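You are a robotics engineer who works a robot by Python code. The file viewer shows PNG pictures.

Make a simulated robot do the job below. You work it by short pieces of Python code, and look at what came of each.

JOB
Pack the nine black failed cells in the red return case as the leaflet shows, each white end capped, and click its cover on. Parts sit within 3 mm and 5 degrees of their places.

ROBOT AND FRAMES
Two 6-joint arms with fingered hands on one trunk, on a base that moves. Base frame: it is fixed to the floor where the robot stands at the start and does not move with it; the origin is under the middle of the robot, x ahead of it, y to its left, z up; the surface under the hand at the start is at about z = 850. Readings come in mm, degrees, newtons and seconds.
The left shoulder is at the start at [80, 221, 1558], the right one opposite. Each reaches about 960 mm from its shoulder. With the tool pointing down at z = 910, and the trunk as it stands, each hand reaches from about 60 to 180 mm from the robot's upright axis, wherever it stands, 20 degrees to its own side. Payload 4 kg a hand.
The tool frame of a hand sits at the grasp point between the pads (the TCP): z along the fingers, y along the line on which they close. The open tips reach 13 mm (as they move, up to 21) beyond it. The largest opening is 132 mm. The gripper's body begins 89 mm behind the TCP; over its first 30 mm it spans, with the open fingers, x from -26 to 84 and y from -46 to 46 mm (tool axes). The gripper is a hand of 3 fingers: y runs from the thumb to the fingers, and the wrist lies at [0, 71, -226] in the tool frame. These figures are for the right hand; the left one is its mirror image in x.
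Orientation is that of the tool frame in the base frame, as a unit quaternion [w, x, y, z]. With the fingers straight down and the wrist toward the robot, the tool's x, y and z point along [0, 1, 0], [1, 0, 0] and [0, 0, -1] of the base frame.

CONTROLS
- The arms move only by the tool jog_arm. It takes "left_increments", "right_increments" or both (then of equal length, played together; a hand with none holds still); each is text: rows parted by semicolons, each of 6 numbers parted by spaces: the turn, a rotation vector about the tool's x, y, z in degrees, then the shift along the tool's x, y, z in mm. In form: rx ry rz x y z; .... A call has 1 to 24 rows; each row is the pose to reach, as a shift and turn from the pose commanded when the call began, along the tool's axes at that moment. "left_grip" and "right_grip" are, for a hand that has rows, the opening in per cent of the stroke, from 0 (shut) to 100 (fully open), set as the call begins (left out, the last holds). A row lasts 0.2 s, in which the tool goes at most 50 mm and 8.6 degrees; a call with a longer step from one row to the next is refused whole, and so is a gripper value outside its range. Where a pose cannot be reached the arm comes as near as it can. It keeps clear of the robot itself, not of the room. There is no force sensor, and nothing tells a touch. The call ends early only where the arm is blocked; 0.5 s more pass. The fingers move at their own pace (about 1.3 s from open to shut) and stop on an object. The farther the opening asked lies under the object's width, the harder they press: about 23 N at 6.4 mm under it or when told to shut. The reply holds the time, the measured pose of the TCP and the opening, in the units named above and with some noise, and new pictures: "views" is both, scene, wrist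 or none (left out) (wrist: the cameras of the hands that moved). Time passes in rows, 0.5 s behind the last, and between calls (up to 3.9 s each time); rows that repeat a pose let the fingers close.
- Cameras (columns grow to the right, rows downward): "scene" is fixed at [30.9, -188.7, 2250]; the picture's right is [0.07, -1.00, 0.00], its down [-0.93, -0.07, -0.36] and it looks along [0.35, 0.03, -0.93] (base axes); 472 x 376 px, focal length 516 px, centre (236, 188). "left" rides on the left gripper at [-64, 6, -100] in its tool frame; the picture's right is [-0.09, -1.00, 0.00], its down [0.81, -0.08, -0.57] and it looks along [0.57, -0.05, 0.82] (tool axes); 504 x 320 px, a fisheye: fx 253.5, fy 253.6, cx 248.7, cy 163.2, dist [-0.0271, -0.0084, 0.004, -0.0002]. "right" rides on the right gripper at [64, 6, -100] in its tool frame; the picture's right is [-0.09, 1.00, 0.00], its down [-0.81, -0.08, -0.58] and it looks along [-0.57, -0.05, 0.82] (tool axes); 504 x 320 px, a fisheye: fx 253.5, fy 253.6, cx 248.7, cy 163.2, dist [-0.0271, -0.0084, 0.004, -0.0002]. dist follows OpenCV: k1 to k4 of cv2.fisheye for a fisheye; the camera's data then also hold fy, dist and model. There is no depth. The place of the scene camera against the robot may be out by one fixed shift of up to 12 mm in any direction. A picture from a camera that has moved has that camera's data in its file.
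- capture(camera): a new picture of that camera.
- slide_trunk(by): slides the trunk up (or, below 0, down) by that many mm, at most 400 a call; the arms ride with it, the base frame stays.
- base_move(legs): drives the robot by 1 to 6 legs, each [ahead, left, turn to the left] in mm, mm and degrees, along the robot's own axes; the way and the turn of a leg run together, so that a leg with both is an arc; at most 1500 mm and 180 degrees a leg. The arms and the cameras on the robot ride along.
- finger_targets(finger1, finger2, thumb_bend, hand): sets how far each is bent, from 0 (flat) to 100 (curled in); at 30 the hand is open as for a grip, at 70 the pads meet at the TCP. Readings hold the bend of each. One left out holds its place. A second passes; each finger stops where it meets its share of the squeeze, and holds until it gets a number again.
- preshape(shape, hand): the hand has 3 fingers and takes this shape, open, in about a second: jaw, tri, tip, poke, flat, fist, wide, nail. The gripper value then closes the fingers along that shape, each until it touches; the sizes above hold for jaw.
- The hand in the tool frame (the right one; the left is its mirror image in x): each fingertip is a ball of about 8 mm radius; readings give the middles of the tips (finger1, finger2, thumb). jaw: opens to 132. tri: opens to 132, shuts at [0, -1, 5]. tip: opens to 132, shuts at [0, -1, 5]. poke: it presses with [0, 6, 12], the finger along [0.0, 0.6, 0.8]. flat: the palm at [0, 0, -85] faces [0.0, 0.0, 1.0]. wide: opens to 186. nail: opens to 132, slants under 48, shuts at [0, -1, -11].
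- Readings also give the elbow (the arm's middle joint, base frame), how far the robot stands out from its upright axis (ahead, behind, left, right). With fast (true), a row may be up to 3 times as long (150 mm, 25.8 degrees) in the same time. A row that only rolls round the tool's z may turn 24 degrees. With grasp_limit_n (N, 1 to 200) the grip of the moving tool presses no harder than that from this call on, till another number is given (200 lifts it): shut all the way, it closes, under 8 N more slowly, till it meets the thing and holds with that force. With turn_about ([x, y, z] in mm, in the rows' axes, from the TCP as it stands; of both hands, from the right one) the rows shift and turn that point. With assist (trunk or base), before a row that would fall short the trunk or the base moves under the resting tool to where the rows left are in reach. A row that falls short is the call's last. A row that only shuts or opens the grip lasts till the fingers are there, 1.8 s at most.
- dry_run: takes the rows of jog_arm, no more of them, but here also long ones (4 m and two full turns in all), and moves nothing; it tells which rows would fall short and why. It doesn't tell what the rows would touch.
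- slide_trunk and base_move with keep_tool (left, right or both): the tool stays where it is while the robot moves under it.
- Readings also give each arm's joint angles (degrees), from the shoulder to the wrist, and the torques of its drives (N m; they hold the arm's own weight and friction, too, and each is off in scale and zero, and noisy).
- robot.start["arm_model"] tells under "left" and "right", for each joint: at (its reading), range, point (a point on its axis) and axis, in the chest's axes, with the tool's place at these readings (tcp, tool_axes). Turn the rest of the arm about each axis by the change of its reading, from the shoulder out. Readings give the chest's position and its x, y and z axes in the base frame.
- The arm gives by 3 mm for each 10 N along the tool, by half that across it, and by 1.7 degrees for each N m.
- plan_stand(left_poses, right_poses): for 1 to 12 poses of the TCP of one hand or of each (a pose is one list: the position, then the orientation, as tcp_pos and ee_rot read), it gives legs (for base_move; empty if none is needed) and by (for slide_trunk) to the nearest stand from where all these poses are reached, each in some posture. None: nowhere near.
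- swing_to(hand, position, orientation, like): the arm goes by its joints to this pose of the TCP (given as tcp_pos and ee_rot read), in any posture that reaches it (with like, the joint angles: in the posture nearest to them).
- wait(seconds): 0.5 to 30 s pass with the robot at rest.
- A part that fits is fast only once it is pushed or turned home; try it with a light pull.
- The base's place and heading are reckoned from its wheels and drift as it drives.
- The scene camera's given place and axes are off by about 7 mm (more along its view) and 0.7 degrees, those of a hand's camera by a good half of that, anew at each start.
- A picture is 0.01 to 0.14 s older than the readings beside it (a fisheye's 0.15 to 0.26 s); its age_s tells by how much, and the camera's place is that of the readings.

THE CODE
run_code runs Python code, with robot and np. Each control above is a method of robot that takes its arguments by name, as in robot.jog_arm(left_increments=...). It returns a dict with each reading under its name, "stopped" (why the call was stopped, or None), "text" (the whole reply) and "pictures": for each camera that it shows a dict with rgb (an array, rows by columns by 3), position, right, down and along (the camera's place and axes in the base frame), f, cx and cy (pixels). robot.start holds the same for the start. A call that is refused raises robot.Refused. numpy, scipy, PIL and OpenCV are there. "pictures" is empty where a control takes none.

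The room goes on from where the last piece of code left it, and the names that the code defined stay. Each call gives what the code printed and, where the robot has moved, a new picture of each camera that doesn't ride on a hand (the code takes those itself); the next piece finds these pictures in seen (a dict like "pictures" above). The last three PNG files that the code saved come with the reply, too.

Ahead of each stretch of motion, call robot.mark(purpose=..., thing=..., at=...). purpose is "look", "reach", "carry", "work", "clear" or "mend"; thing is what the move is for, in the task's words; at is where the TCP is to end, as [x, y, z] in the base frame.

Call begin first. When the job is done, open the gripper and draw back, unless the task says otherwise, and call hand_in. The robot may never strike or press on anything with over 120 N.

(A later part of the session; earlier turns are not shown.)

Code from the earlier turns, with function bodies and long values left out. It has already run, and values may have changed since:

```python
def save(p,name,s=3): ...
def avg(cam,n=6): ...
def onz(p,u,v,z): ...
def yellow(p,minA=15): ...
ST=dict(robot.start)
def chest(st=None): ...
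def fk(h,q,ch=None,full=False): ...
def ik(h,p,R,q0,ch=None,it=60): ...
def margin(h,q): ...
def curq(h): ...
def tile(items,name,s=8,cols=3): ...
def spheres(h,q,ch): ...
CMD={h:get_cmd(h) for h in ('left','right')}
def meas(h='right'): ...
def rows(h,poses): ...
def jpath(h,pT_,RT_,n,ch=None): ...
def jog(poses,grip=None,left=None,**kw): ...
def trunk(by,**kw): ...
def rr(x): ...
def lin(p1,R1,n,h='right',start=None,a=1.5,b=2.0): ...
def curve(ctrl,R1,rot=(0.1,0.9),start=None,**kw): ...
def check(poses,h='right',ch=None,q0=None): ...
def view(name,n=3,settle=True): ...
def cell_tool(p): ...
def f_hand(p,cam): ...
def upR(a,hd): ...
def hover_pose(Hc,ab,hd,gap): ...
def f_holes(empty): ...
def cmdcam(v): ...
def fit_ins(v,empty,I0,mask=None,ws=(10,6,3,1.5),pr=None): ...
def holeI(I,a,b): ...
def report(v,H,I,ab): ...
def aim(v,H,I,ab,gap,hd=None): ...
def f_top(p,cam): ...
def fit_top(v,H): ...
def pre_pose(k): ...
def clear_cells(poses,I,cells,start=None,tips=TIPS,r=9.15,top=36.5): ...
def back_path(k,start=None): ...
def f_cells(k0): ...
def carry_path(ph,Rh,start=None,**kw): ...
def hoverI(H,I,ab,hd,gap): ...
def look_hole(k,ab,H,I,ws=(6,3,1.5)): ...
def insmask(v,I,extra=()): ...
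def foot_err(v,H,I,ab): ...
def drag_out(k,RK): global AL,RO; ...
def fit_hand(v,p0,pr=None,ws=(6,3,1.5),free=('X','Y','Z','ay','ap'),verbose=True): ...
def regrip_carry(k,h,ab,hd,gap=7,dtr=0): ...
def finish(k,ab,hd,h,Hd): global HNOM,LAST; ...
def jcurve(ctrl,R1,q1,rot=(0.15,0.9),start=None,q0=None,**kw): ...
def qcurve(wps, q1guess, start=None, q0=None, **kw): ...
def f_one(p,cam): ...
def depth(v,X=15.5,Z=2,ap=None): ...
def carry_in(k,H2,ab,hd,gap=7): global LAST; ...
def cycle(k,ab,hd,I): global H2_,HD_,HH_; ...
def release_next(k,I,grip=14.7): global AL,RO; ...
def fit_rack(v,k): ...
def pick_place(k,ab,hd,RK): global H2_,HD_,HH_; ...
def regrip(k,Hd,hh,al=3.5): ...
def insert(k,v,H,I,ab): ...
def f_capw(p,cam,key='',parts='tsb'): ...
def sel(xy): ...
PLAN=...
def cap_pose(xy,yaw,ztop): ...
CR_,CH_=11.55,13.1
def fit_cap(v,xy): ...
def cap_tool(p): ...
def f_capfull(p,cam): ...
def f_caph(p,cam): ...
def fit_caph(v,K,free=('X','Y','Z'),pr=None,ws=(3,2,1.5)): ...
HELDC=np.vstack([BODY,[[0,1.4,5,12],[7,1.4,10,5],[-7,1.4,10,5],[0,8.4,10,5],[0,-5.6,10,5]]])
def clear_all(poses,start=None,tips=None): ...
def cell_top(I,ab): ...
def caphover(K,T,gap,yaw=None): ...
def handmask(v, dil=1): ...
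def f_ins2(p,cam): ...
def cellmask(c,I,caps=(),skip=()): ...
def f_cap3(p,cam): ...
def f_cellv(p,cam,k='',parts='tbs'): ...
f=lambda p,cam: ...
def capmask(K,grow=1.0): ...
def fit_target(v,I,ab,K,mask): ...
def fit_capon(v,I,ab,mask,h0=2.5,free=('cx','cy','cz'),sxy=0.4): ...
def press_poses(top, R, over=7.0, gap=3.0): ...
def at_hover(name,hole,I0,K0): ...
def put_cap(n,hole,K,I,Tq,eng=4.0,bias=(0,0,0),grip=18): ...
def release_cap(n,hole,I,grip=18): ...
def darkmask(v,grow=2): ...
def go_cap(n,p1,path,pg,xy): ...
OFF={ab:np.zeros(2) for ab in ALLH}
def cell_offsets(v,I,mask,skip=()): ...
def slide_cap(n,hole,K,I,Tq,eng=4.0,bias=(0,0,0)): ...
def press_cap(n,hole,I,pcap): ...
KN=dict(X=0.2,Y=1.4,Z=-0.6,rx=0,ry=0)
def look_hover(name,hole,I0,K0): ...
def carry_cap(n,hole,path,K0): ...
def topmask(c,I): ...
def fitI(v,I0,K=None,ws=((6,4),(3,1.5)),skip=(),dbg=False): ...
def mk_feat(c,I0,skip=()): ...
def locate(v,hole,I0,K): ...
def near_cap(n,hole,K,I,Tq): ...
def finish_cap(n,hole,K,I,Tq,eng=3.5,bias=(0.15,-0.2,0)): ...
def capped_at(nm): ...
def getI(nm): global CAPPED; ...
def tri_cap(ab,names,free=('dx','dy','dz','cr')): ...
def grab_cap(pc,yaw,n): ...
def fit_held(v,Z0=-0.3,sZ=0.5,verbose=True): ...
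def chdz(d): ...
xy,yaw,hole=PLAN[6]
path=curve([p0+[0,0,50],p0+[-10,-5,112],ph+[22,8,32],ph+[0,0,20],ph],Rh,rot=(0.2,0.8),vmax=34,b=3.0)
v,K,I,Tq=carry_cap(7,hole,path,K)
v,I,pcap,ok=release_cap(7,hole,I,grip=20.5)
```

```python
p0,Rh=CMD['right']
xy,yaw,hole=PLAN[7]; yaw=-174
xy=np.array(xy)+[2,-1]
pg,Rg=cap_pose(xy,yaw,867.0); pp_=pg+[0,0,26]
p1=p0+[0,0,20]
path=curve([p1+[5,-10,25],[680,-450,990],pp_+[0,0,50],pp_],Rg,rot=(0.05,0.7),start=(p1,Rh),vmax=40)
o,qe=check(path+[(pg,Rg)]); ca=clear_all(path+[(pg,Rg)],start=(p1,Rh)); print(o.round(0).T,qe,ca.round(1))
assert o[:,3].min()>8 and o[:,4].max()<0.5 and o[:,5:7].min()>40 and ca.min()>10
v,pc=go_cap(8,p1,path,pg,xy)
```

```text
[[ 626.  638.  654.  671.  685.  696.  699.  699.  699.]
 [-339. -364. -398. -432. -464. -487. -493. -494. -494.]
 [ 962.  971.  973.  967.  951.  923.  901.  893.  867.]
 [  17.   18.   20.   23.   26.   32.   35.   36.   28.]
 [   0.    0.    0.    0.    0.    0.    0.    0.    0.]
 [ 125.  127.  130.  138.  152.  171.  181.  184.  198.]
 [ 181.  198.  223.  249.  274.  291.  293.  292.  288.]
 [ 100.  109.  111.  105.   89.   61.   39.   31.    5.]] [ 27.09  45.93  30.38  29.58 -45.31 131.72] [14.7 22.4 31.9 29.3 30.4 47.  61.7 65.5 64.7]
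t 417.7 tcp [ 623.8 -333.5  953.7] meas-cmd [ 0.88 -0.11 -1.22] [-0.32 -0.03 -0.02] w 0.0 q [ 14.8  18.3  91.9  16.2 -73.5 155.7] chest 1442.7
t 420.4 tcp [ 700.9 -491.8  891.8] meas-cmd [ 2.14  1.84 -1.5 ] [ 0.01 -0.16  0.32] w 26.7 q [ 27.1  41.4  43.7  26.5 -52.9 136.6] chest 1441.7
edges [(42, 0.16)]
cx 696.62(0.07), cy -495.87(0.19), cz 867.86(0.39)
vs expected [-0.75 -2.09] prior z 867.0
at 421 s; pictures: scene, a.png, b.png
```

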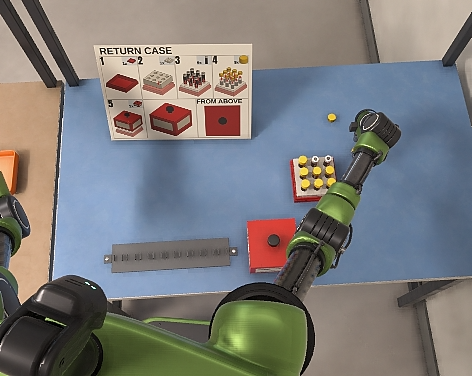

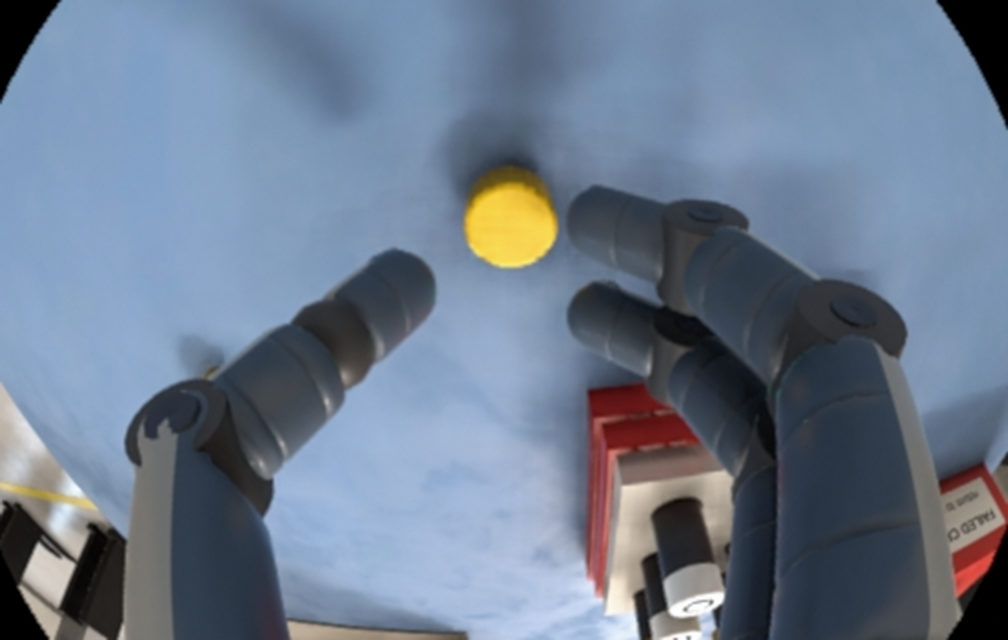

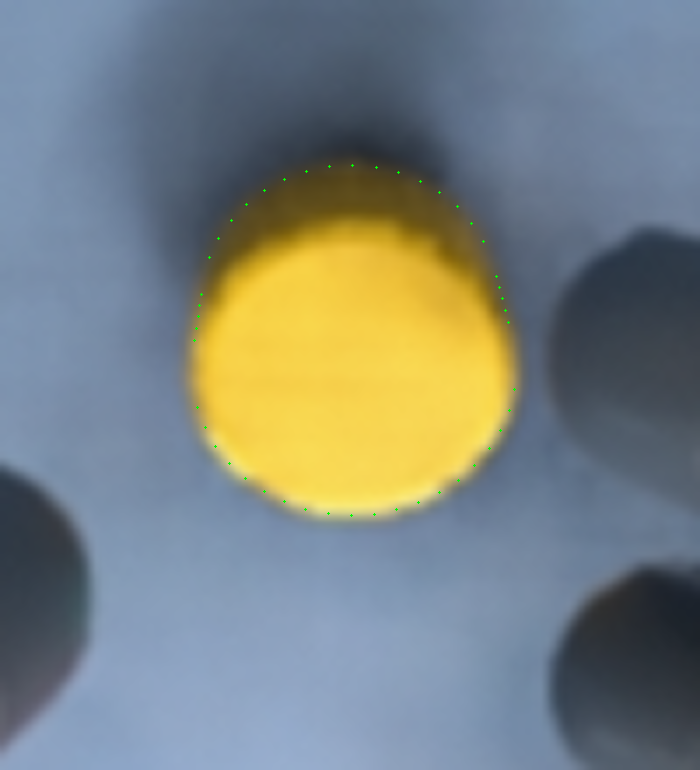

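```python
v,K=grab_cap(dict(pc,cz=867.5),yaw,8)
p0=CMD['right'][0]
YAWP=-171; IC=dict(ix=595.8,iy=-372.8,iz=891.6,ih=8.1)
ph,Rh=caphover(dict(KN,X=K['X'],Y=1.1,Z=-0.3),cell_top(IC,hole)+np.r_[OFF[hole],0],6.5)
path=curve([p0+[0,0,55],p0+[-5,5,120],ph+[12,-20,36],ph+[0,0,22],ph],Rh,rot=(0.2,0.8),vmax=34,b=3.0)
o,qe=check(path); print(o.round(0).T,qe, clear_all(path,tips=HELDC).round(1))
```

```text
t 422.3 tcp [ 700.1 -496.1  865.7] meas-cmd [ 2.09 -0.37 -2.1 ] [ 0.09 -0.08  0.32] w 26.7 q [ 27.4  43.6  35.1  29.2 -47.4 132.4] chest 1441.8
t 423.8 tcp [ 700.3 -496.5  865.6] meas-cmd [ 2.29 -0.77 -2.2 ] [ 0.09 -0.08  0.32] w 18.3 q [ 27.4  43.7  35.   29.2 -47.3 132.3] chest 1441.7
[[12.6, 14.0, 3.4], [-12.4, 15.8, 5.4], [-0.3, -15.5, 2.7]] 18.3
score 26 X -0.85(0.26), Y 1.69(0.09), Z -2.44(0.37)
[[ 698.  697.  693.  685.  673.  661.  648.  637.  633.  633.]
 [-496. -494. -487. -471. -449. -423. -397. -376. -368. -368.]
 [ 875.  897.  925.  949.  964.  971.  971.  964.  952.  948.]
 [  34.   35.   31.   27.   25.   23.   21.   19.   19.   19.]
 [   0.    0.    0.    0.    0.    0.    0.    0.    0.    0.]
 [ 186.  176.  164.  152.  140.  132.  127.  126.  125.  125.]
 [ 292.  294.  291.  280.  263.  243.  223.  207.  199.  197.]
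 [  13.   35.   63.   87.  102.  109.  109.  102.   90.   86.]] [ 18.18  21.27  86.3   18.01 -71.71 152.7 ] [66.5 65.9 60.2 49.3 36.3 31.1 26.9 19.3  7.9  3. ]
at 424 s; pictures: scene, b.png
```

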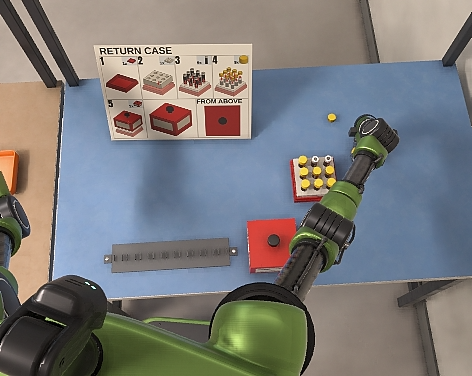

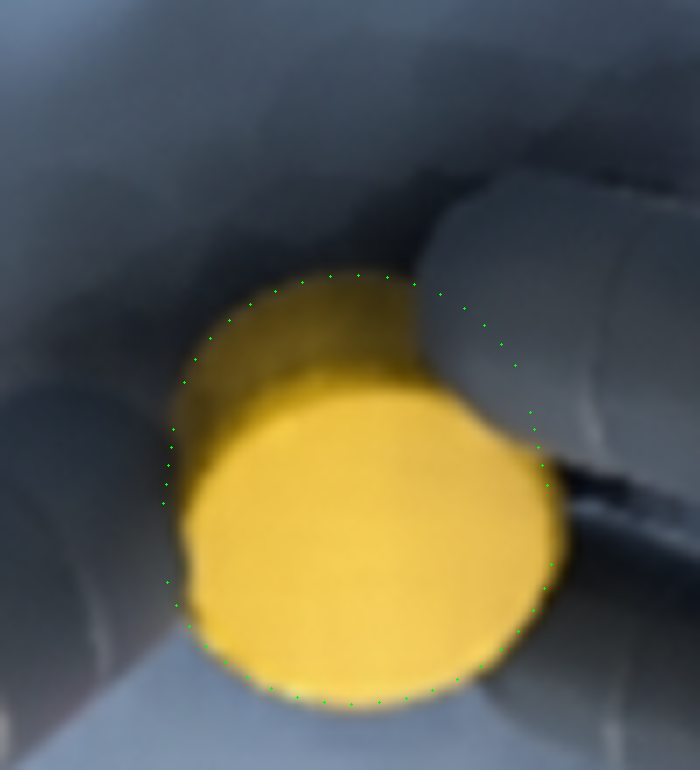

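```python
ph,Rh=caphover(dict(K,Z=-1.5),cell_top(IC,hole)+np.r_[OFF[hole],0],7.2)
path=curve([p0+[0,0,55],p0+[-5,5,120],ph+[12,-20,36],ph+[0,0,22],ph],Rh,rot=(0.2,0.8),vmax=34,b=3.0)
v,K,I,Tq=carry_cap(8,hole,path,K)
```

```text
t 426.3 tcp [ 634.7 -366.1  946.3] meas-cmd [ 1.59  1.76 -0.8 ] [ 0.17 -0.15 -0.08] w 17.7 q [ 18.1  20.8  86.7  18.1 -71.5 152.9] chest 1441.8
[[12.2, 13.0, 3.3], [-12.4, 14.7, 5.1], [0.4, -15.9, 3.4]] 17.7
score 25 X -0.53(0.19), Y 1.35(0.08), Z -2.77(0.29)
ix 596.33(0.05), iy -374.46(0.05), iz 892.28(0.16), ih 8.28(0.06)
tops {(1, -1): [0.12, 0.1]} -> cell top - cap bottom [ 0.13 -1.28 -7.79]
edges [(22, 0.11)]
x 631.95(0.11), y -368.86(0.08), z 928.98
cell offset from hole [0.09 0.43]
band - predicted [ 0.13 -0.03  0.  ]
(-1, -1) cap offset [0.41 0.28 2.56] sd [0.23 0.06 0.33] n 46 med 0.12 r 11.55 h 13.10
(-1, 0) cap offset [ 0.21 -0.53  2.22] sd [0.35 0.15 0.49] n 25 med 0.25 r 11.55 h 13.10
(-1, 1) not seen
(0, 1) not seen
(0, 0) cap offset [0.25 0.29 1.23] sd [0.31 0.28 0.95] n 12 med 0.14 r 11.55 h 13.10
(0, -1) cap offset [0.43 0.18 3.35] sd [0.12 0.06 0.32] n 46 med 0.12 r 11.55 h 13.10
(1, 1) cap offset [-0.04  0.02  2.03] sd [0.09 0.37 0.4 ] n 24 med 0.05 r 11.55 h 13.10
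at 427 s; pictures: scene, a.png
```

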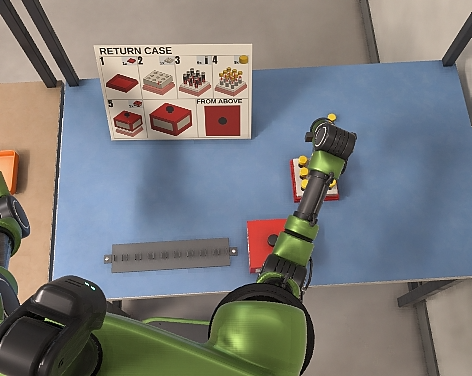

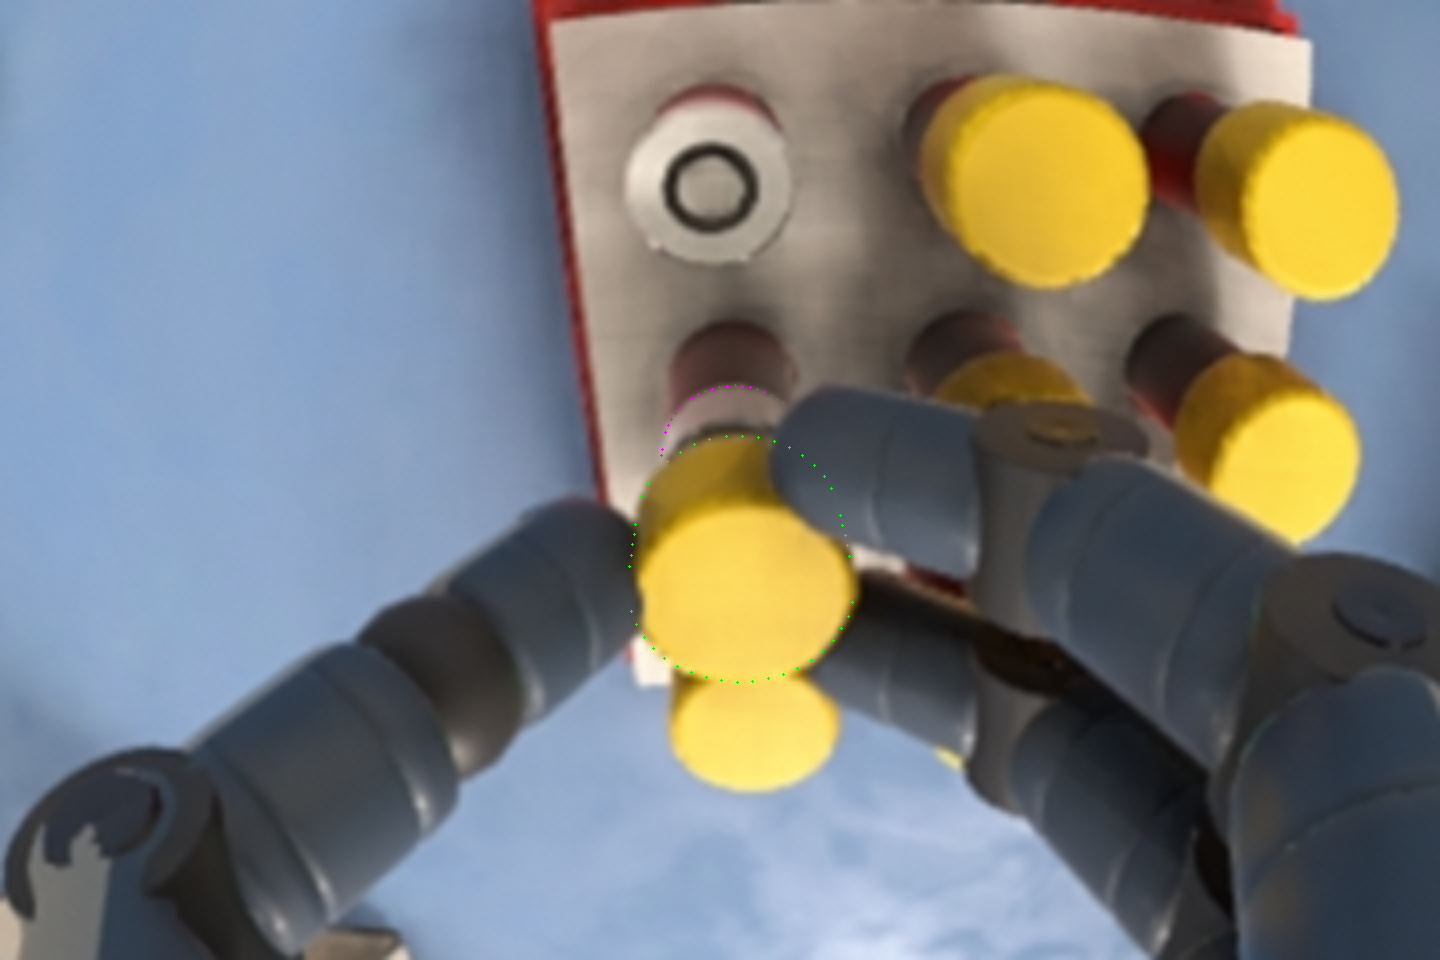

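```python
def finish_cap(n,hole,K,I,Tq,eng=3.5,bias=(0.15,-0.2,0),grip=19.5):
    va,Ia,Ka,ok=slide_cap(n,hole,K,I,Tq,eng=eng,bias=bias)
    if not ok: print('NOT ON'); return False
    v,I,pcap,ok=release_cap(n,hole,Ia,grip=grip)
    if not ok: print('NOT SEATED'); return False
    vp,hgt=press_cap(n,hole,I,pcap); return True
v,K,I,Tq=near_cap(8,hole,K,I,Tq)
E,a=cap_tool(K); e=Tq-(CMD['right'][0]+CMD['right'][1]@(E-CH_*a))
if np.abs(e[:2]).max()<1.2: ok=finish_cap(8,hole,K,I,Tq,eng=3.2,bias=(-0.05,0.25,0))
```

```text
t 428.1 tcp [ 634.2 -367.6  941. ] meas-cmd [ 1.2   0.79 -0.31] [ 0.17 -0.15 -0.08] w 17.7 q [ 18.2  20.7  86.   18.3 -70.7 152.5] chest 1441.7
[[12.2, 13.0, 3.3], [-12.4, 14.7, 5.1], [0.4, -15.9, 3.4]] 17.7
score 29 X -0.85(0.18), Y 1.22(0.09), Z -2.70(0.28)
ix 595.90(0.04), iy -374.38(0.05), iz 891.45(0.15), ih 8.31(0.05)
tops {(1, -1): [0.06, 0.06]} -> cell top - cap bottom [-0.27 -0.98 -2.77]
edges [(17, 0.08)]
x 631.38(0.13), y -368.88(0.09), z 928.15
cell offset from hole [-0.05  0.31]
band - predicted [-0.01 -0.15  0.  ]
t 429.7 tcp [ 634.3 -367.8  934.5] meas-cmd [ 1.62  1.32 -0.85] [ 0.17 -0.15 -0.08] w 17.7 q [ 18.4  20.5  85.3  18.5 -69.8 152.1] chest 1441.7
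score 23 X -1.37(0.26), Y 1.11(0.10), Z -2.15(0.37)
cap moved in hand [-0.52 -0.11  0.55]
ix 596.32(0.04), iy -373.87(0.05), iz 891.81(0.14), ih 8.32(0.05)
cell top - cap bottom [ 0.48 -0.73  4.12]
t 431.2 tcp [ 634.2 -367.8  934.5] meas-cmd [ 1.52  1.32 -0.85] [ 0.17 -0.15 -0.08] w 24.0 q [ 18.4  20.5  85.3  18.5 -69.9 152.1] chest 1441.8
ix 596.32(0.04), iy -373.86(0.05), iz 891.71(0.14), ih 8.33(0.05)
(1, 0) cap offset [ 0.01 -0.18  4.2 ] sd [0.06 0.19 0.32] n 41 med 0.29 r 11.55 h 13.10
t 433.0 tcp [ 629.4 -367.9  947.9] meas-cmd [ 0.5   1.41 -1.51] [ 0.17 -0.15 -0.08] w 26.2 q [ 18.5  20.3  87.9  18.3 -72.2 152.7] chest 1441.7
t 435.6 tcp [ 631.1 -368.8  940.2] meas-cmd [2.2  0.51 4.79] [ 0.2  -0.47 -0.08] w 0.0 q [ 18.6  20.2  86.5  18.6 -70.6 152.1] chest 1443.5
[[11.8, 1.5, 3.9], [-12.1, 1.1, 4.0], [0.0, -5.0, 1.9]]
ix 595.74(0.06), iy -373.35(0.05), iz 886.14(0.16), ih 8.20(0.06)
TCP over cell top 12.6 (home: 12.9), arm gives 5.6
at 436 s; pictures: scene, c.png, a.png, b.png
```

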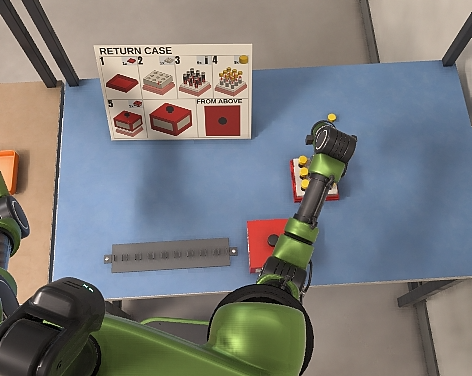

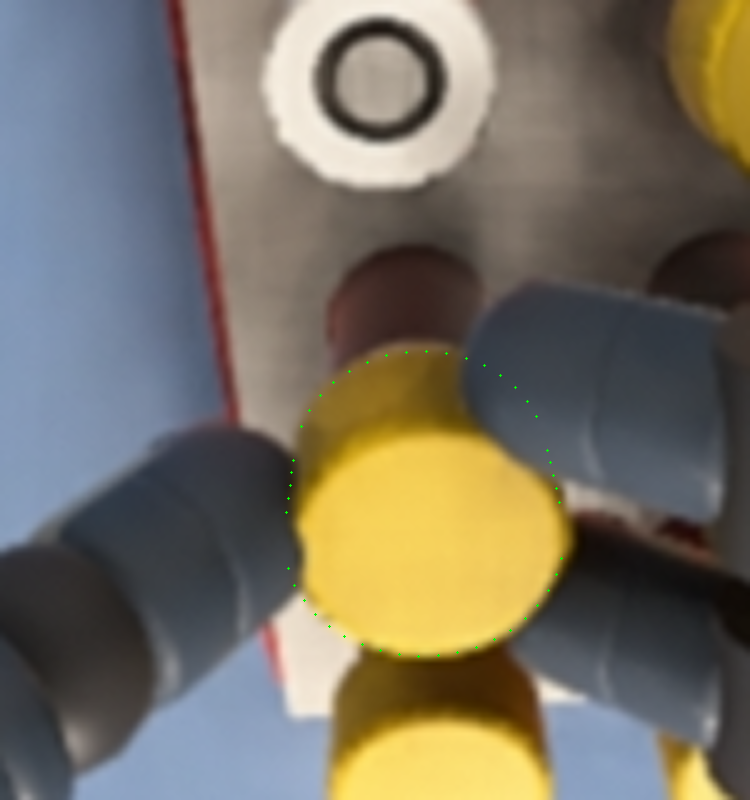

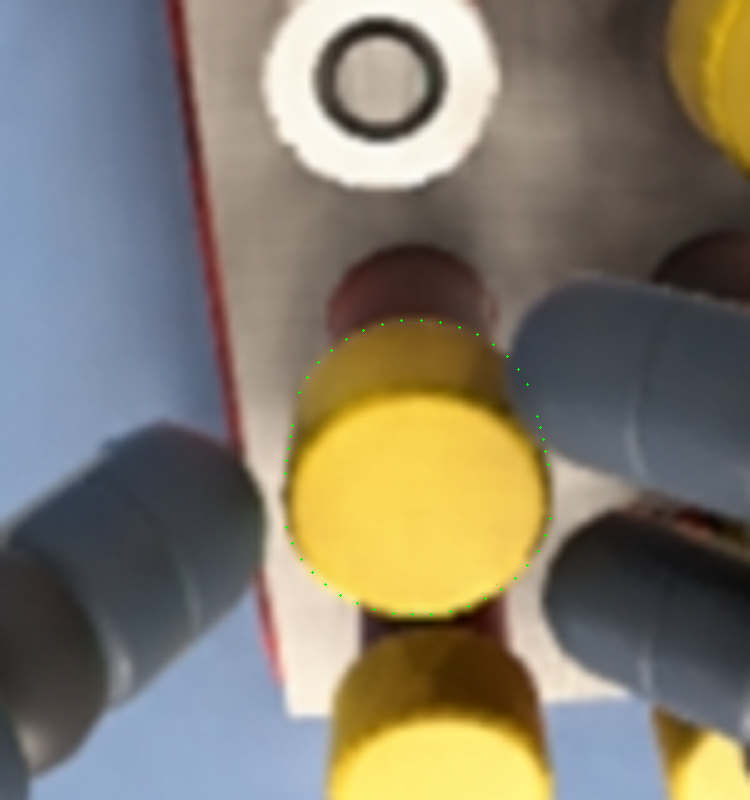

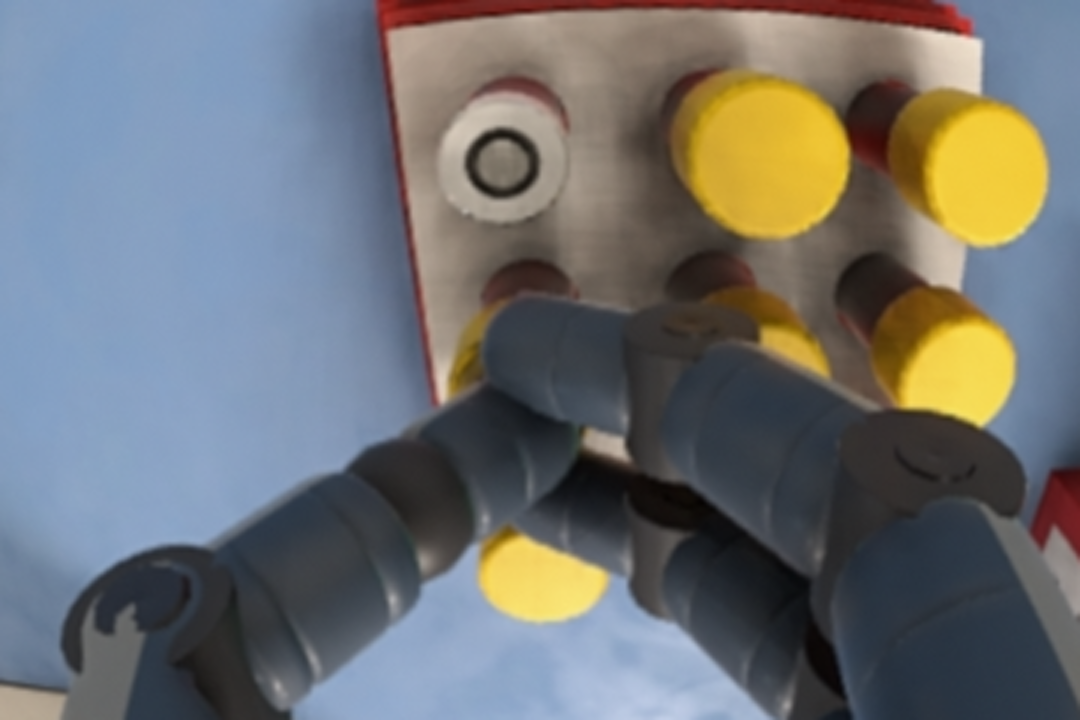

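```python
ch0=chest()
p0,Rh=CMD['right']
xy,yaw,hole=PLAN[8]; yaw=-170
xy=np.array(xy)+[2,-1]
pg,Rg=cap_pose(xy,yaw,867.5); pp_=pg+[0,0,26]
for d in (-150,-165,-180,-200):
    for yw in (-160,-166,-172):
        pgg,Rgg=cap_pose(xy,yw,867.5)
        o,q=check([(np.array([740,-405,965.]),Rgg),(pgg+[0,0,26],Rgg),(pgg,Rgg),(np.array([637,-404,975.]),Rgg),(np.array([637,-404,935.]),Rgg)],ch=chdz(d))
        qg,e=ik('right',pgg,Rgg,[20,60,30,25,-55,140],chdz(d))
        print(d,yw,'grasp q',qg.round(),round(e,1),'margin',o[:,3].round(),'cover',o[:,5].round(),'table',o[:,7].round())
print('left',CMD['left'][0],ST['left_elbow'],ST['right_elbow'],curq('left'))
for d in (0,-170):
    ql,e=ik('left',*CMD['left'],curq('left'),chdz(d)); S=spheres('left',ql,chdz(d)); print(d,ql.round(),e,margin('left',ql).round(),(S[:,2]-S[:,3]).min())
l=avg('left',2); save(l,'a.png',2)
```

```text
-150 -160 grasp q [ 19.  68.  12.  31. -50. 127.] 5.9 margin [27. 16. 16. 18. 22.] cover [ 58. 171. 156.  16.   8.] table [103.  32.   7.  90.  73.]
-150 -166 grasp q [ 18.  66.  15.  27. -50. 136.] 1.9 margin [ 21.  24.   7. -73. -71.] cover [ 53. 145. 184. 171. 160.] table [103.  32.   6. 113.  73.]
-150 -172 grasp q [ 18.  64.  20.  22. -49. 145.] 0.0 margin [16. 24. 18. 14. 16.] cover [ 49. 132. 149.  12.   5.] table [103.  32.   6.  86.  72.]
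-165 -160 grasp q [ 19.  68.  15.  30. -54. 130.] 1.9 margin [ 26.  23.   6. -73. -71.] cover [ 50. 142. 179. 173. 163.] table [103.  32.   6. 113.  73.]
-165 -166 grasp q [ 18.  65.  21.  25. -54. 138.] 0.0 margin [21. 28. 19. 17. 20.] cover [ 45. 126. 139.   3.  -6.] table [103.  32.   6.  78.  64.]
-165 -172 grasp q [ 18.  62.  26.  20. -54. 147.] 0.0 margin [15. 23. 24. 13. 15.] cover [ 40. 115. 122.   1.  -7.] table [103.  32.   6.  76.  62.]
-180 -160 grasp q [ 19.  67.  20.  29. -57. 132.] 0.0 margin [26. 27. 18. 14. 19.] cover [ 42. 123. 136.  -4. -15.] table [103.  32.   6.  72.  57.]
-180 -166 grasp q [ 18.  63.  27.  24. -57. 140.] 0.0 margin [20. 29. 25. 16. 19.] cover [ 37. 110. 115.  -6. -17.] table [103.  32.   6.  70.  54.]
-180 -172 grasp q [ 18.  61.  31.  20. -57. 148.] 0.0 margin [15. 22. 24. 13. 14.] cover [ 32. 100. 103.  -8. -18.] table [103.  32.   6.  67.  52.]
-200 -160 grasp q [ 19.  65.  27.  27. -62. 135.] 0.0 margin [25. 30. 25. 12. 16.] cover [ 32. 103. 106. -15. -30.] table [103.  32.   6.  61.  44.]
-200 -166 grasp q [ 18.  63.  32.  23. -61. 142.] 0.0 margin [19. 28. 30. 13. 18.] cover [ 27.  92.  92. -18. -31.] table [103.  32.   6.  58.  42.]
-200 -172 grasp q [ 18.  61.  35.  19. -60. 150.] 0.0 margin [14. 21. 22. 12. 14.] cover [ 22.  83.  81. -20. -33.] table [103.  32.   6.  56.  39.]
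left [ 719.88  589.42 1129.47] [305.7, 347.8, 1172.0] [237.2, -274.2, 1101.0] [  29.9   38.1   81.7    0.  -100.9    0. ]
0 [  30.   39.   80.   -0. -100.    0.] 9.481744533831042e-05 [ 77.  85.  67. 164.  15. 172.] 1098.726752373306
-170 [  30.   53.   84.   -0. -119.    0.] 0.002387312714697765 [ 77.  71.  63. 164.  -4. 172.] 1010.5704191273389
at 436 s; pictures: a.png
```

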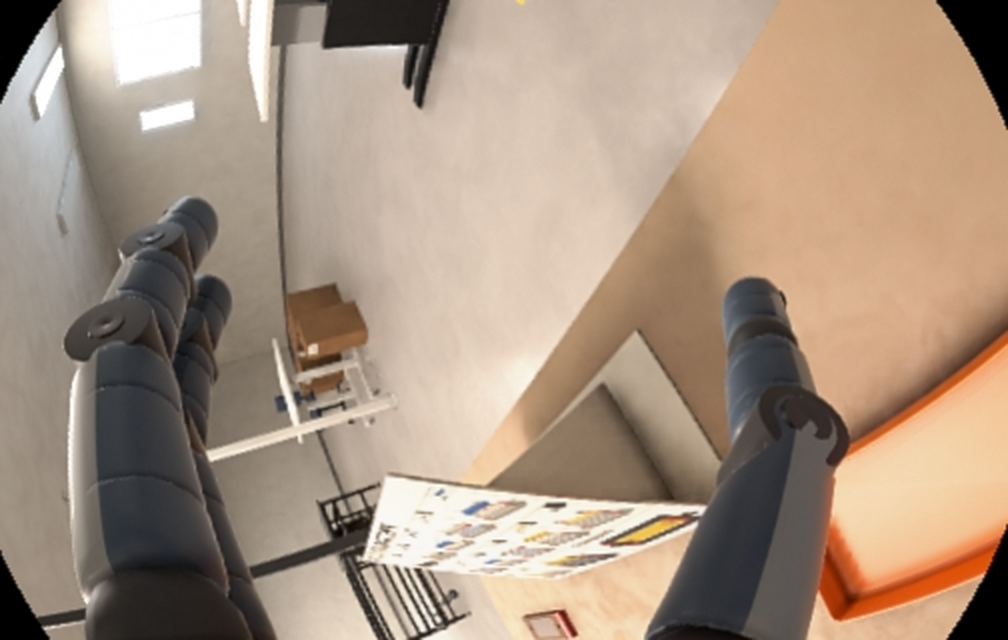

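```python
yaw=-177; DZ=-162
pg,Rg=cap_pose(xy,yaw,867.5); pp_=pg+[0,0,28]; pH=pp_-[0,0,DZ]
p1=p0+[0,0,20]
path=curve([p1+[8,-3,40],pH+[-70,22,-5],pH],Rg,rot=(0.1,0.85),start=(p1,Rh),vmax=40)
o,qe=check(path); ca=clear_all(path,start=(p1,Rh)); print(o.round(0).T,qe,ca.round(1))
o2,q2=check([(pp_,Rg),(pg,Rg),(pg+[5,-3,-2],Rg)],ch=chdz(DZ),q0=qe); print(o2.round(0),q2)
ql=curq('left'); pl0,Rl0=fk('left',ql); pl1,Rl1=fk('left',ql+[0,9,0,0,0,0]); print(pl1-pl0)
lt=(CMD['left'][0]+pl1-pl0,Rl1@Rl0.T@CMD['left'][1])
lpath,ql1=jpath('left',lt[0],lt[1],len(path)); print(ql1,[np.round(p_[0]) for p_ in lpath])
print(robot.dry_run(right_increments=rows('right',path),left_increments=rows('left',lpath))['text'][:300])
```

```text
[[ 632.  649.  677.  709.  742.  777.  798.  805.]
 [-370. -375. -384. -393. -403. -414. -420. -422.]
 [ 964.  986. 1009. 1028. 1043. 1053. 1057. 1058.]
 [  19.   18.   16.   14.   13.   14.   16.   16.]
 [   0.    0.    0.    0.    0.    0.    0.    0.]
 [ 128.  127.  133.  148.  176.  217.  254.  270.]
 [ 205.  208.  212.  215.  220.  227.  229.  231.]
 [ 102.  124.  147.  166.  181.  191.  195.  196.]] [ 17.47  60.21  34.73  15.42 -57.83 155.71] [15.6 27.  48.8 73.8 99.  99.  99.  99. ]
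[[ 805. -422.  896.   16.    0.  111.  211.   34.]
 [ 805. -422.  868.   18.    0.  117.  209.    6.]
 [ 810. -425.  866.   16.    0.  146.  212.    4.]] [ 17.58  65.76  18.43  17.86 -47.55 151.71]
[ 34.25  19.94 118.64]
[  29.84   47.2    81.6    -0.16 -101.05    0.08] [array([ 722.,  590., 1134.]), array([ 727.,  594., 1149.]), array([ 734.,  597., 1170.]), array([ 740.,  601., 1190.]), array([ 745.,  604., 1211.]), array([ 750.,  607., 1231.]), array([ 753.,  609., 1244.]), array([ 754.,  609., 1248.])]
every row is in reach
left fingertips at the last pose, as now bent (base frame): [[787.0, 613.0, 1315.0], [775.0, 634.0, 1315.0], [732.0, 595.0, 1177.0]]
right fingertips at the last pose, as now bent (base frame): [[806.0, -434.0, 1053.0], [805.0, -410.0, 1053.0], [811.0, -422.0, 1055.0]]
at 436 s; pictures: scene
```

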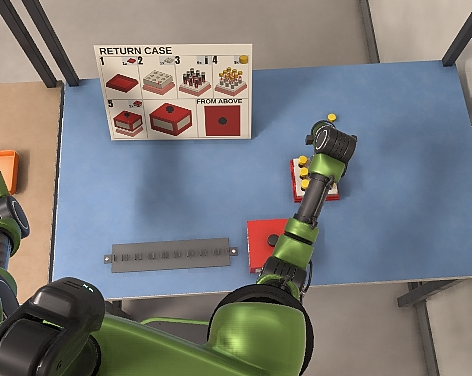

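```python
for nm,(u,v_),z in [('leaflet bottom corner',(700,515),850),('its other bottom',(560,575),850),('support corner',(638,332),850),('tray corner',(840,618),880),('tray rim',(1005,335),880),('tray rim2',(835,455),880),('table edge',(780,2),850)]:
    print(nm,onz(l,u/2,v_/2,z).round())
print('leaflet top corner', [onz(l,386/2,477/2,z).round() for z in (1050,1080,1110)])
print(l['position'])
```

```text
leaflet bottom corner [570. 876. 850.]
its other bottom [ 513. 1239.  850.]
support corner [761. 841. 850.]
tray corner [453. 730. 880.]
tray rim [613. 535. 880.]
tray rim2 [593. 683. 880.]
table edge [869. 535. 850.]
leaflet top corner [array([ 760., 1203., 1050.]), array([ 742., 1047., 1080.]), array([ 724.,  891., 1110.])]
[ 678.2  491.3 1186.6]
at 436 s; pictures: none, as the robot has not moved
```

```python
DZ=-168
pg,Rg=cap_pose(xy,yaw,867.5); pp_=pg+[0,0,29]; pH=pp_-[0,0,DZ]
path=curve([p1+[8,-3,40],pH+[-70,22,-5],pH],Rg,rot=(0.1,0.85),start=(p1,Rh),vmax=40)
pl1,Rl1=fk('left',ql+[0,7.5,0,0,0,0]); lt=(CMD['left'][0]+pl1-pl0,Rl1@Rl0.T@CMD['left'][1])
lpath,ql1=jpath('left',lt[0],lt[1],len(path))
robot.mark(purpose='clear',thing='yellow cap 8',at=[float(x) for x in p1])
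jog(lin(p1,CMD['right'][1],2,a=1,b=1))
robot.mark(purpose='reach',thing='yellow cap 9',at=[float(x) for x in pg])
jog(path,grip=21,left=lpath)
print(ST['left_tcp_pos'],ST['right_elbow'])
vH=view('C9hi',settle=False)
pm,Rm=meas(); assert np.linalg.norm(pm-pH)<6
trunk(DZ)
print(ST['left_tcp_pos'],ST['right_elbow'])
v=view('C9')
pc,inf=fit_cap(v,xy)
save(v,'a.png',2)
tile([(v,(205,60,305,170),[inf[0]['U']])],'b.png',7,1)
```

```text
t 437.1 tcp [ 630.5 -368.4  953.4] meas-cmd [ 1.6   0.91 -2.01] [ 0.01 -0.16 -0.08] w 0.0 q [ 18.6  20.6  88.5  18.3 -73.  152.9] chest 1442.7
t 439.9 tcp [ 806.8 -423.  1063.8] meas-cmd [ 1.38 -0.61 -1.  ] [-0.08 -0.08 -0.08] w 27.4 q [ 17.5  58.3  40.3  14.8 -61.  156.8] chest 1442.7
[748.9, 602.8, 1228.1] [403.1, -323.7, 1278.7]
t 442.8 tcp [ 805.6 -422.5  895.3] meas-cmd [ 0.18 -0.11 -1.5 ] [-0.08 -0.08 -0.08] w 27.4 q [ 17.5  58.3  40.1  14.8 -60.9 156.8] chest 1275.5
[746.5, 602.3, 1060.7] [403.4, -321.7, 1109.7]
edges [(42, 0.13)]
cx 805.17(0.07), cy -421.29(0.19), cz 867.28(0.40)
vs expected [1.15 1.17] prior z 867.3
at 443 s; pictures: scene, a.png, b.png
```

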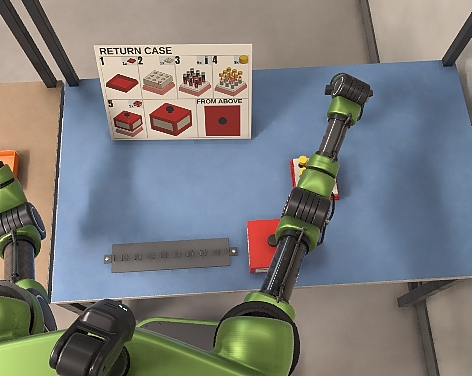

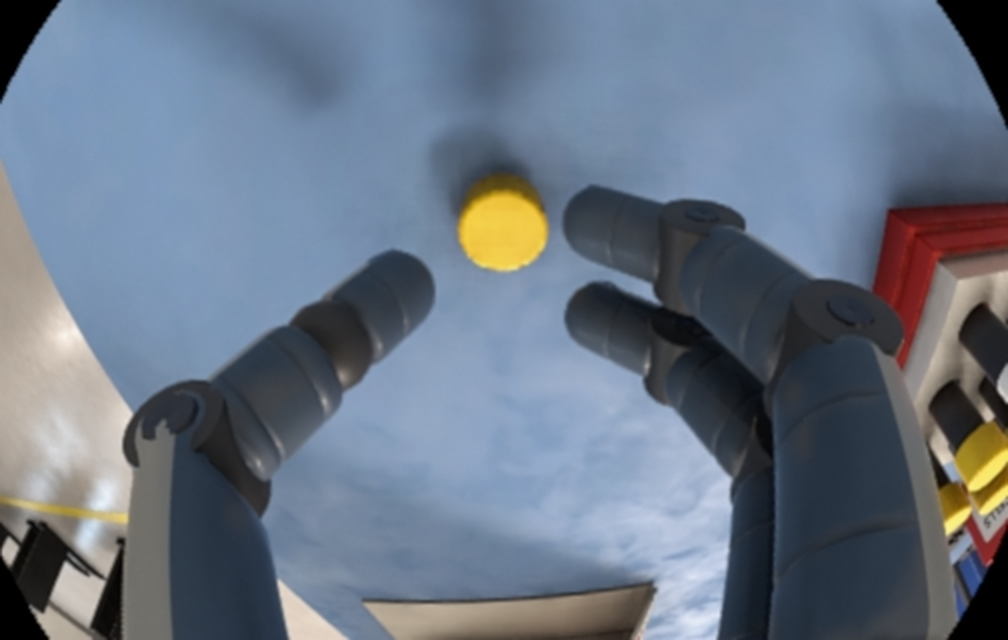

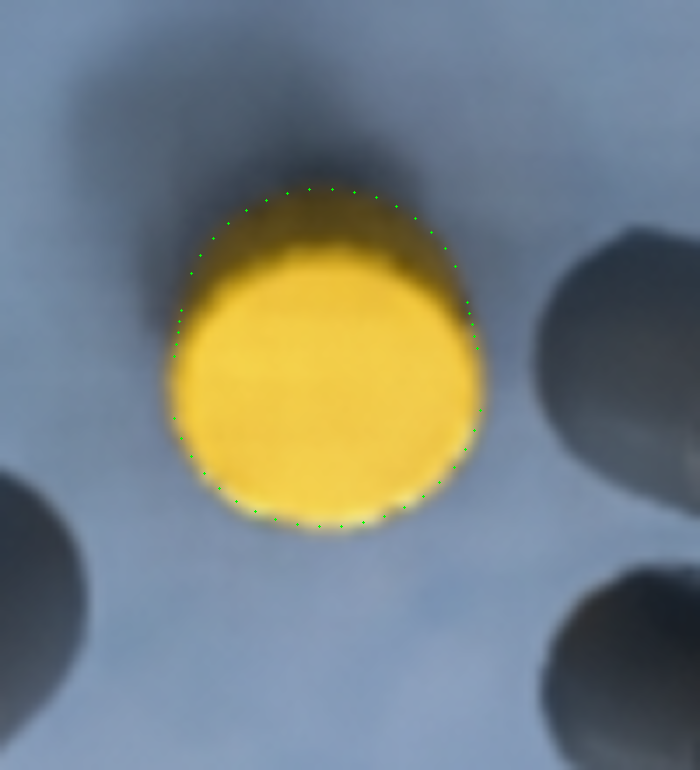

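```python
v,K=grab_cap(dict(pc,cz=pc['cz']+0.6),yaw,9)
print(ST['right_elbow'])
```

```text
t 444.4 tcp [ 808.4 -422.6  867.4] meas-cmd [ 1.83 -1.38 -0.78] [-0.08  0.08 -0.08] w 27.4 q [ 17.4  58.8  34.5  15.6 -55.9 155.2] chest 1275.4
t 445.7 tcp [ 808.5 -422.8  867.3] meas-cmd [ 1.93 -1.58 -0.88] [-0.08 -0.08 -0.08] w 17.9 q [ 17.4  58.8  34.4  15.6 -55.8 155.2] chest 1275.4
[[12.0, 15.4, 5.4], [-11.9, 15.9, 5.3], [0.5, -15.7, 3.4]] 17.9
score 26 X -0.15(0.20), Y 0.88(0.09), Z -0.53(0.34)
[401.7, -323.3, 1114.5]
at 446 s; pictures: scene, b.png
```

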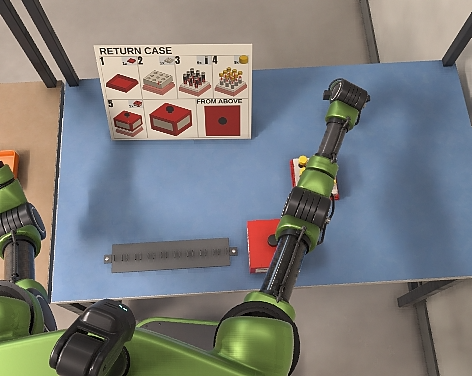

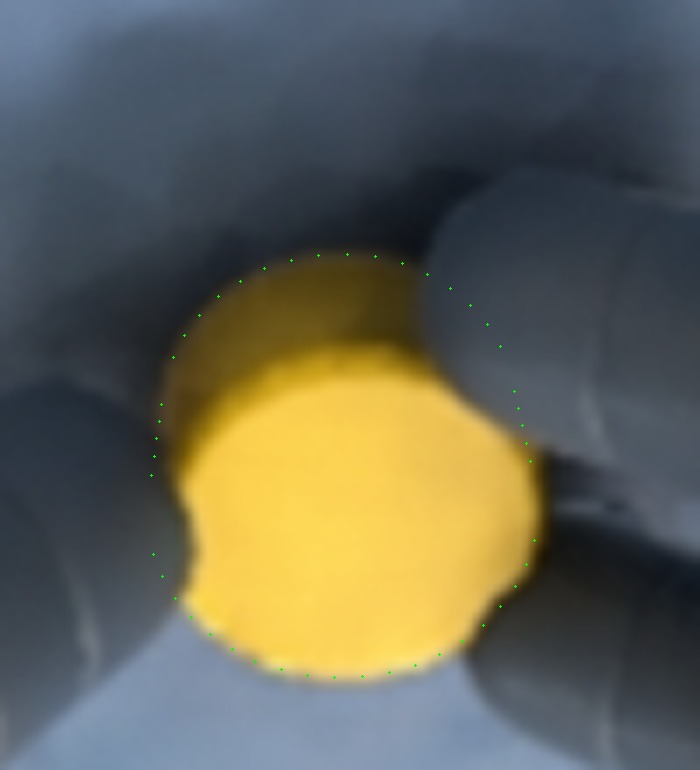

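```python
YAWP=-171; IC=dict(ix=596.1,iy=-373.4,iz=891.7,ih=8.15)
ph,Rh=caphover(dict(K,Y=1.0),cell_top(IC,hole)+np.r_[OFF[hole],0],7.0)
robot.mark(purpose='carry',thing='yellow cap 9',at=[float(x) for x in ph-[0,0,10]])
trunk(190)
p0=CMD['right'][0]
path=curve([p0+[-60,6,-5],ph+[10,-1,75],ph+[0,0,28],ph],Rh,rot=(0.1,0.7),vmax=38,b=3.5)
o,qe=check(path); ca=clear_all(path,tips=HELDC); print(o.round(0).T,qe,ca.round(1))
assert o[:,3].min()>8 and o[:,4].max()<0.5 and o[:,5:7].min()>40 and ca.min()>1.5
v,K,I,Tq=carry_cap(9,hole,path,K)
```

```text
t 448.6 tcp [ 807.2 -423.  1055.6] meas-cmd [ 0.63 -1.78 -2.58] [-0.08 -0.08 -0.08] w 14.0 q [ 17.4  58.6  35.   15.6 -56.1 155.3] chest 1463.2
[[ 798.  772.  739.  706.  676.  651.  640.  638.  638.]
 [-420. -418. -414. -411. -408. -405. -404. -404. -404.]
 [1057. 1053. 1044. 1032. 1014.  990.  968.  953.  948.]
 [  16.   15.   15.   17.   20.   22.   23.   24.   24.]
 [   0.    0.    0.    0.    0.    0.    0.    0.    0.]
 [ 268.  227.  191.  167.  152.  146.  145.  145.  145.]
 [ 230.  231.  232.  233.  234.  234.  231.  228.  227.]
 [ 195.  191.  182.  170.  152.  128.  106.   91.   86.]] [ 21.72  23.4   79.54  20.7  -68.44 147.64] [99.  99.  99.  99.  74.3 45.5 23.1  8.4  3.4]
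t 451.5 tcp [ 640.  -404.3  946.9] meas-cmd [ 2.1  -0.55 -1.07] [ 0.22  0.26 -0.08] w 14.0 q [ 21.9  23.3  79.6  20.9 -68.6 147.5] chest 1464.4
[[12.0, 13.8, 5.2], [-11.4, 15.1, 4.7], [0.1, -16.3, 3.3]] 14.0
score 8 X -3.31(0.32), Y -0.47(0.14), Z -0.74(0.41)
ix 596.62(0.07), iy -371.92(0.08), iz 892.52(0.19), ih 8.24(0.06)
tops {} -> cell top - cap bottom [-0.39 -1.82 -6.39]
edges [(20, 0.08)]
x 637.45(0.11), y -402.16(0.08), z 929.22
cell offset from hole [0.14 0.15]
band - predicted [-0.01  0.05  0.  ]
(-1, -1) cap offset [0.28 0.2  2.3 ] sd [0.35 0.16 0.5 ] n 22 med 0.15 r 11.55 h 13.10
(-1, 0) not seen
(-1, 1) not seen
(0, 1) cap offset [0.17 0.   2.51] sd [0.16 0.36 0.31] n 30 med 0.13 r 11.55 h 13.10
(0, 0) not seen
(0, -1) cap offset [0.21 0.21 2.12] sd [0.32 0.31 0.96] n 8 med 0.08 r 11.55 h 13.10
(1, 1) cap offset [-0.11 -0.    2.33] sd [0.09 0.33 0.3 ] n 45 med 0.14 r 11.55 h 13.10
(1, 0) cap offset [-0.08 -0.09  3.11] sd [0.08 0.36 0.38] n 27 med 0.10 r 11.55 h 13.10
at 452 s; pictures: scene, a.png
```

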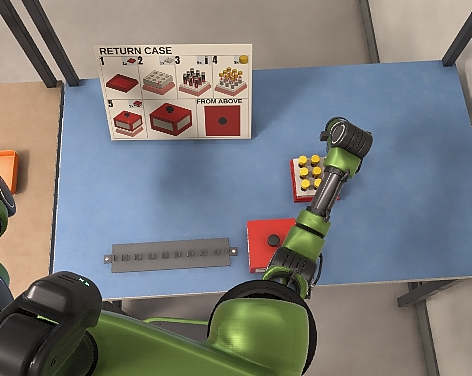

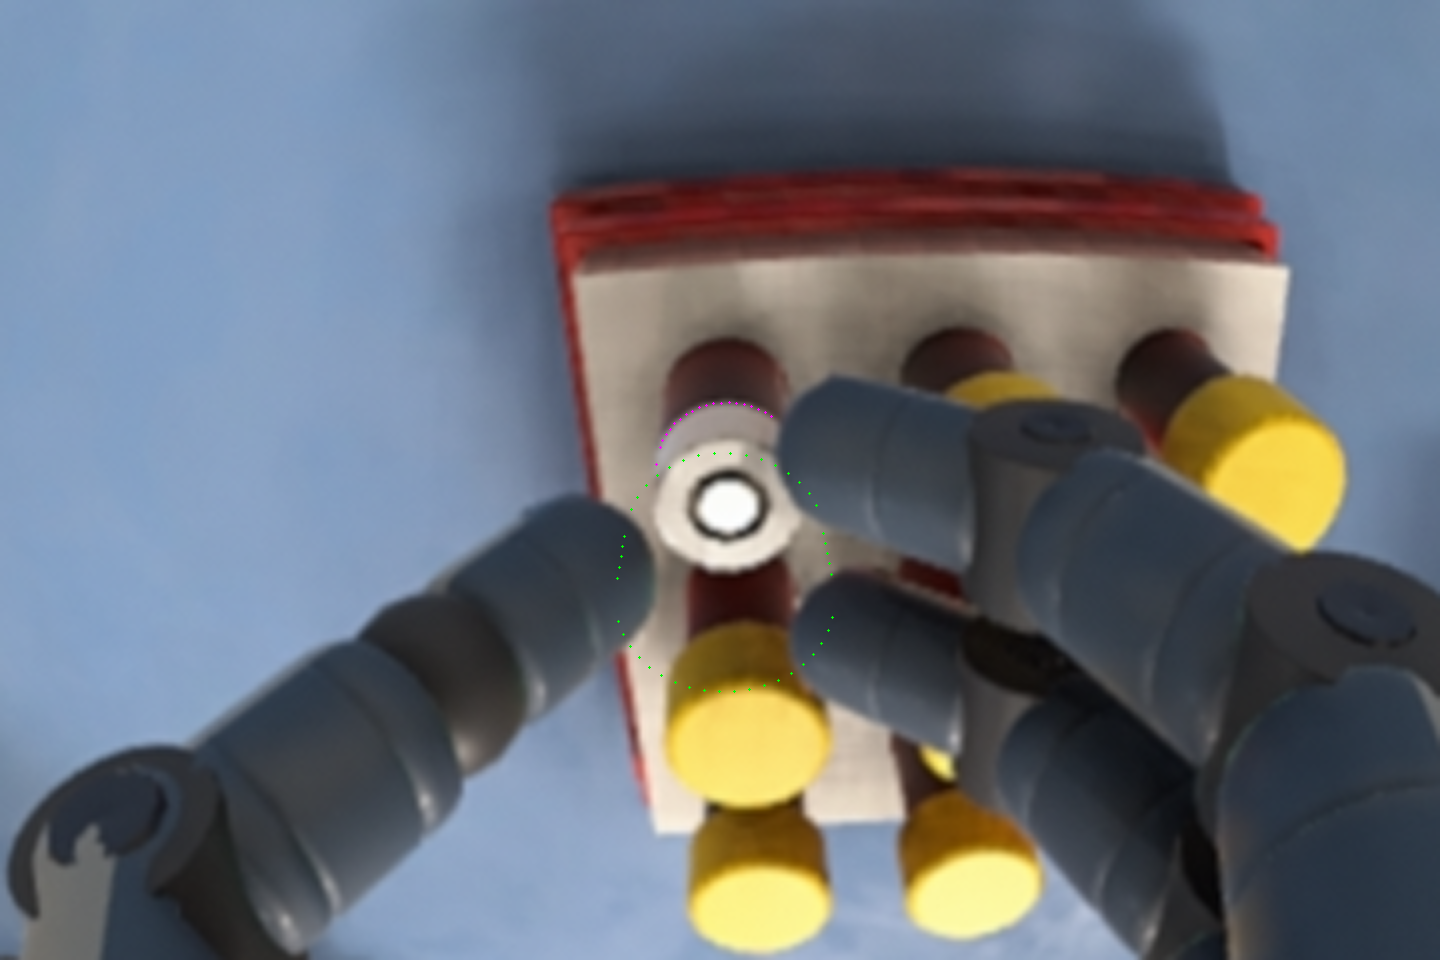

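```python
s=avg('scene',6); save(s,'a.png',3)
save(v,'b.png',3)
l=avg('left',3); save(l,'c.png',2)
print([(np.round(y[0]),y[1][4]) for y in yellow(s,6)])
```

```text
[(array([243.,  59.]), np.int32(59)), (array([229.,  72.]), np.int32(66)), (array([240.,  72.]), np.int32(11)), (array([227.,  76.]), np.int32(8)), (array([236.,  75.]), np.int32(7)), (array([315., 159.]), np.int32(62)), (array([ 10., 156.]), np.int32(7)), (array([302., 160.]), np.int32(66)), (array([  7., 170.]), np.int32(269)), (array([303., 171.]), np.int32(69)), (array([316., 170.]), np.int32(68)), (array([305., 183.]), np.int32(75)), (array([317., 182.]), np.int32(50))]
at 452 s; pictures: a.png, b.png, c.png
```

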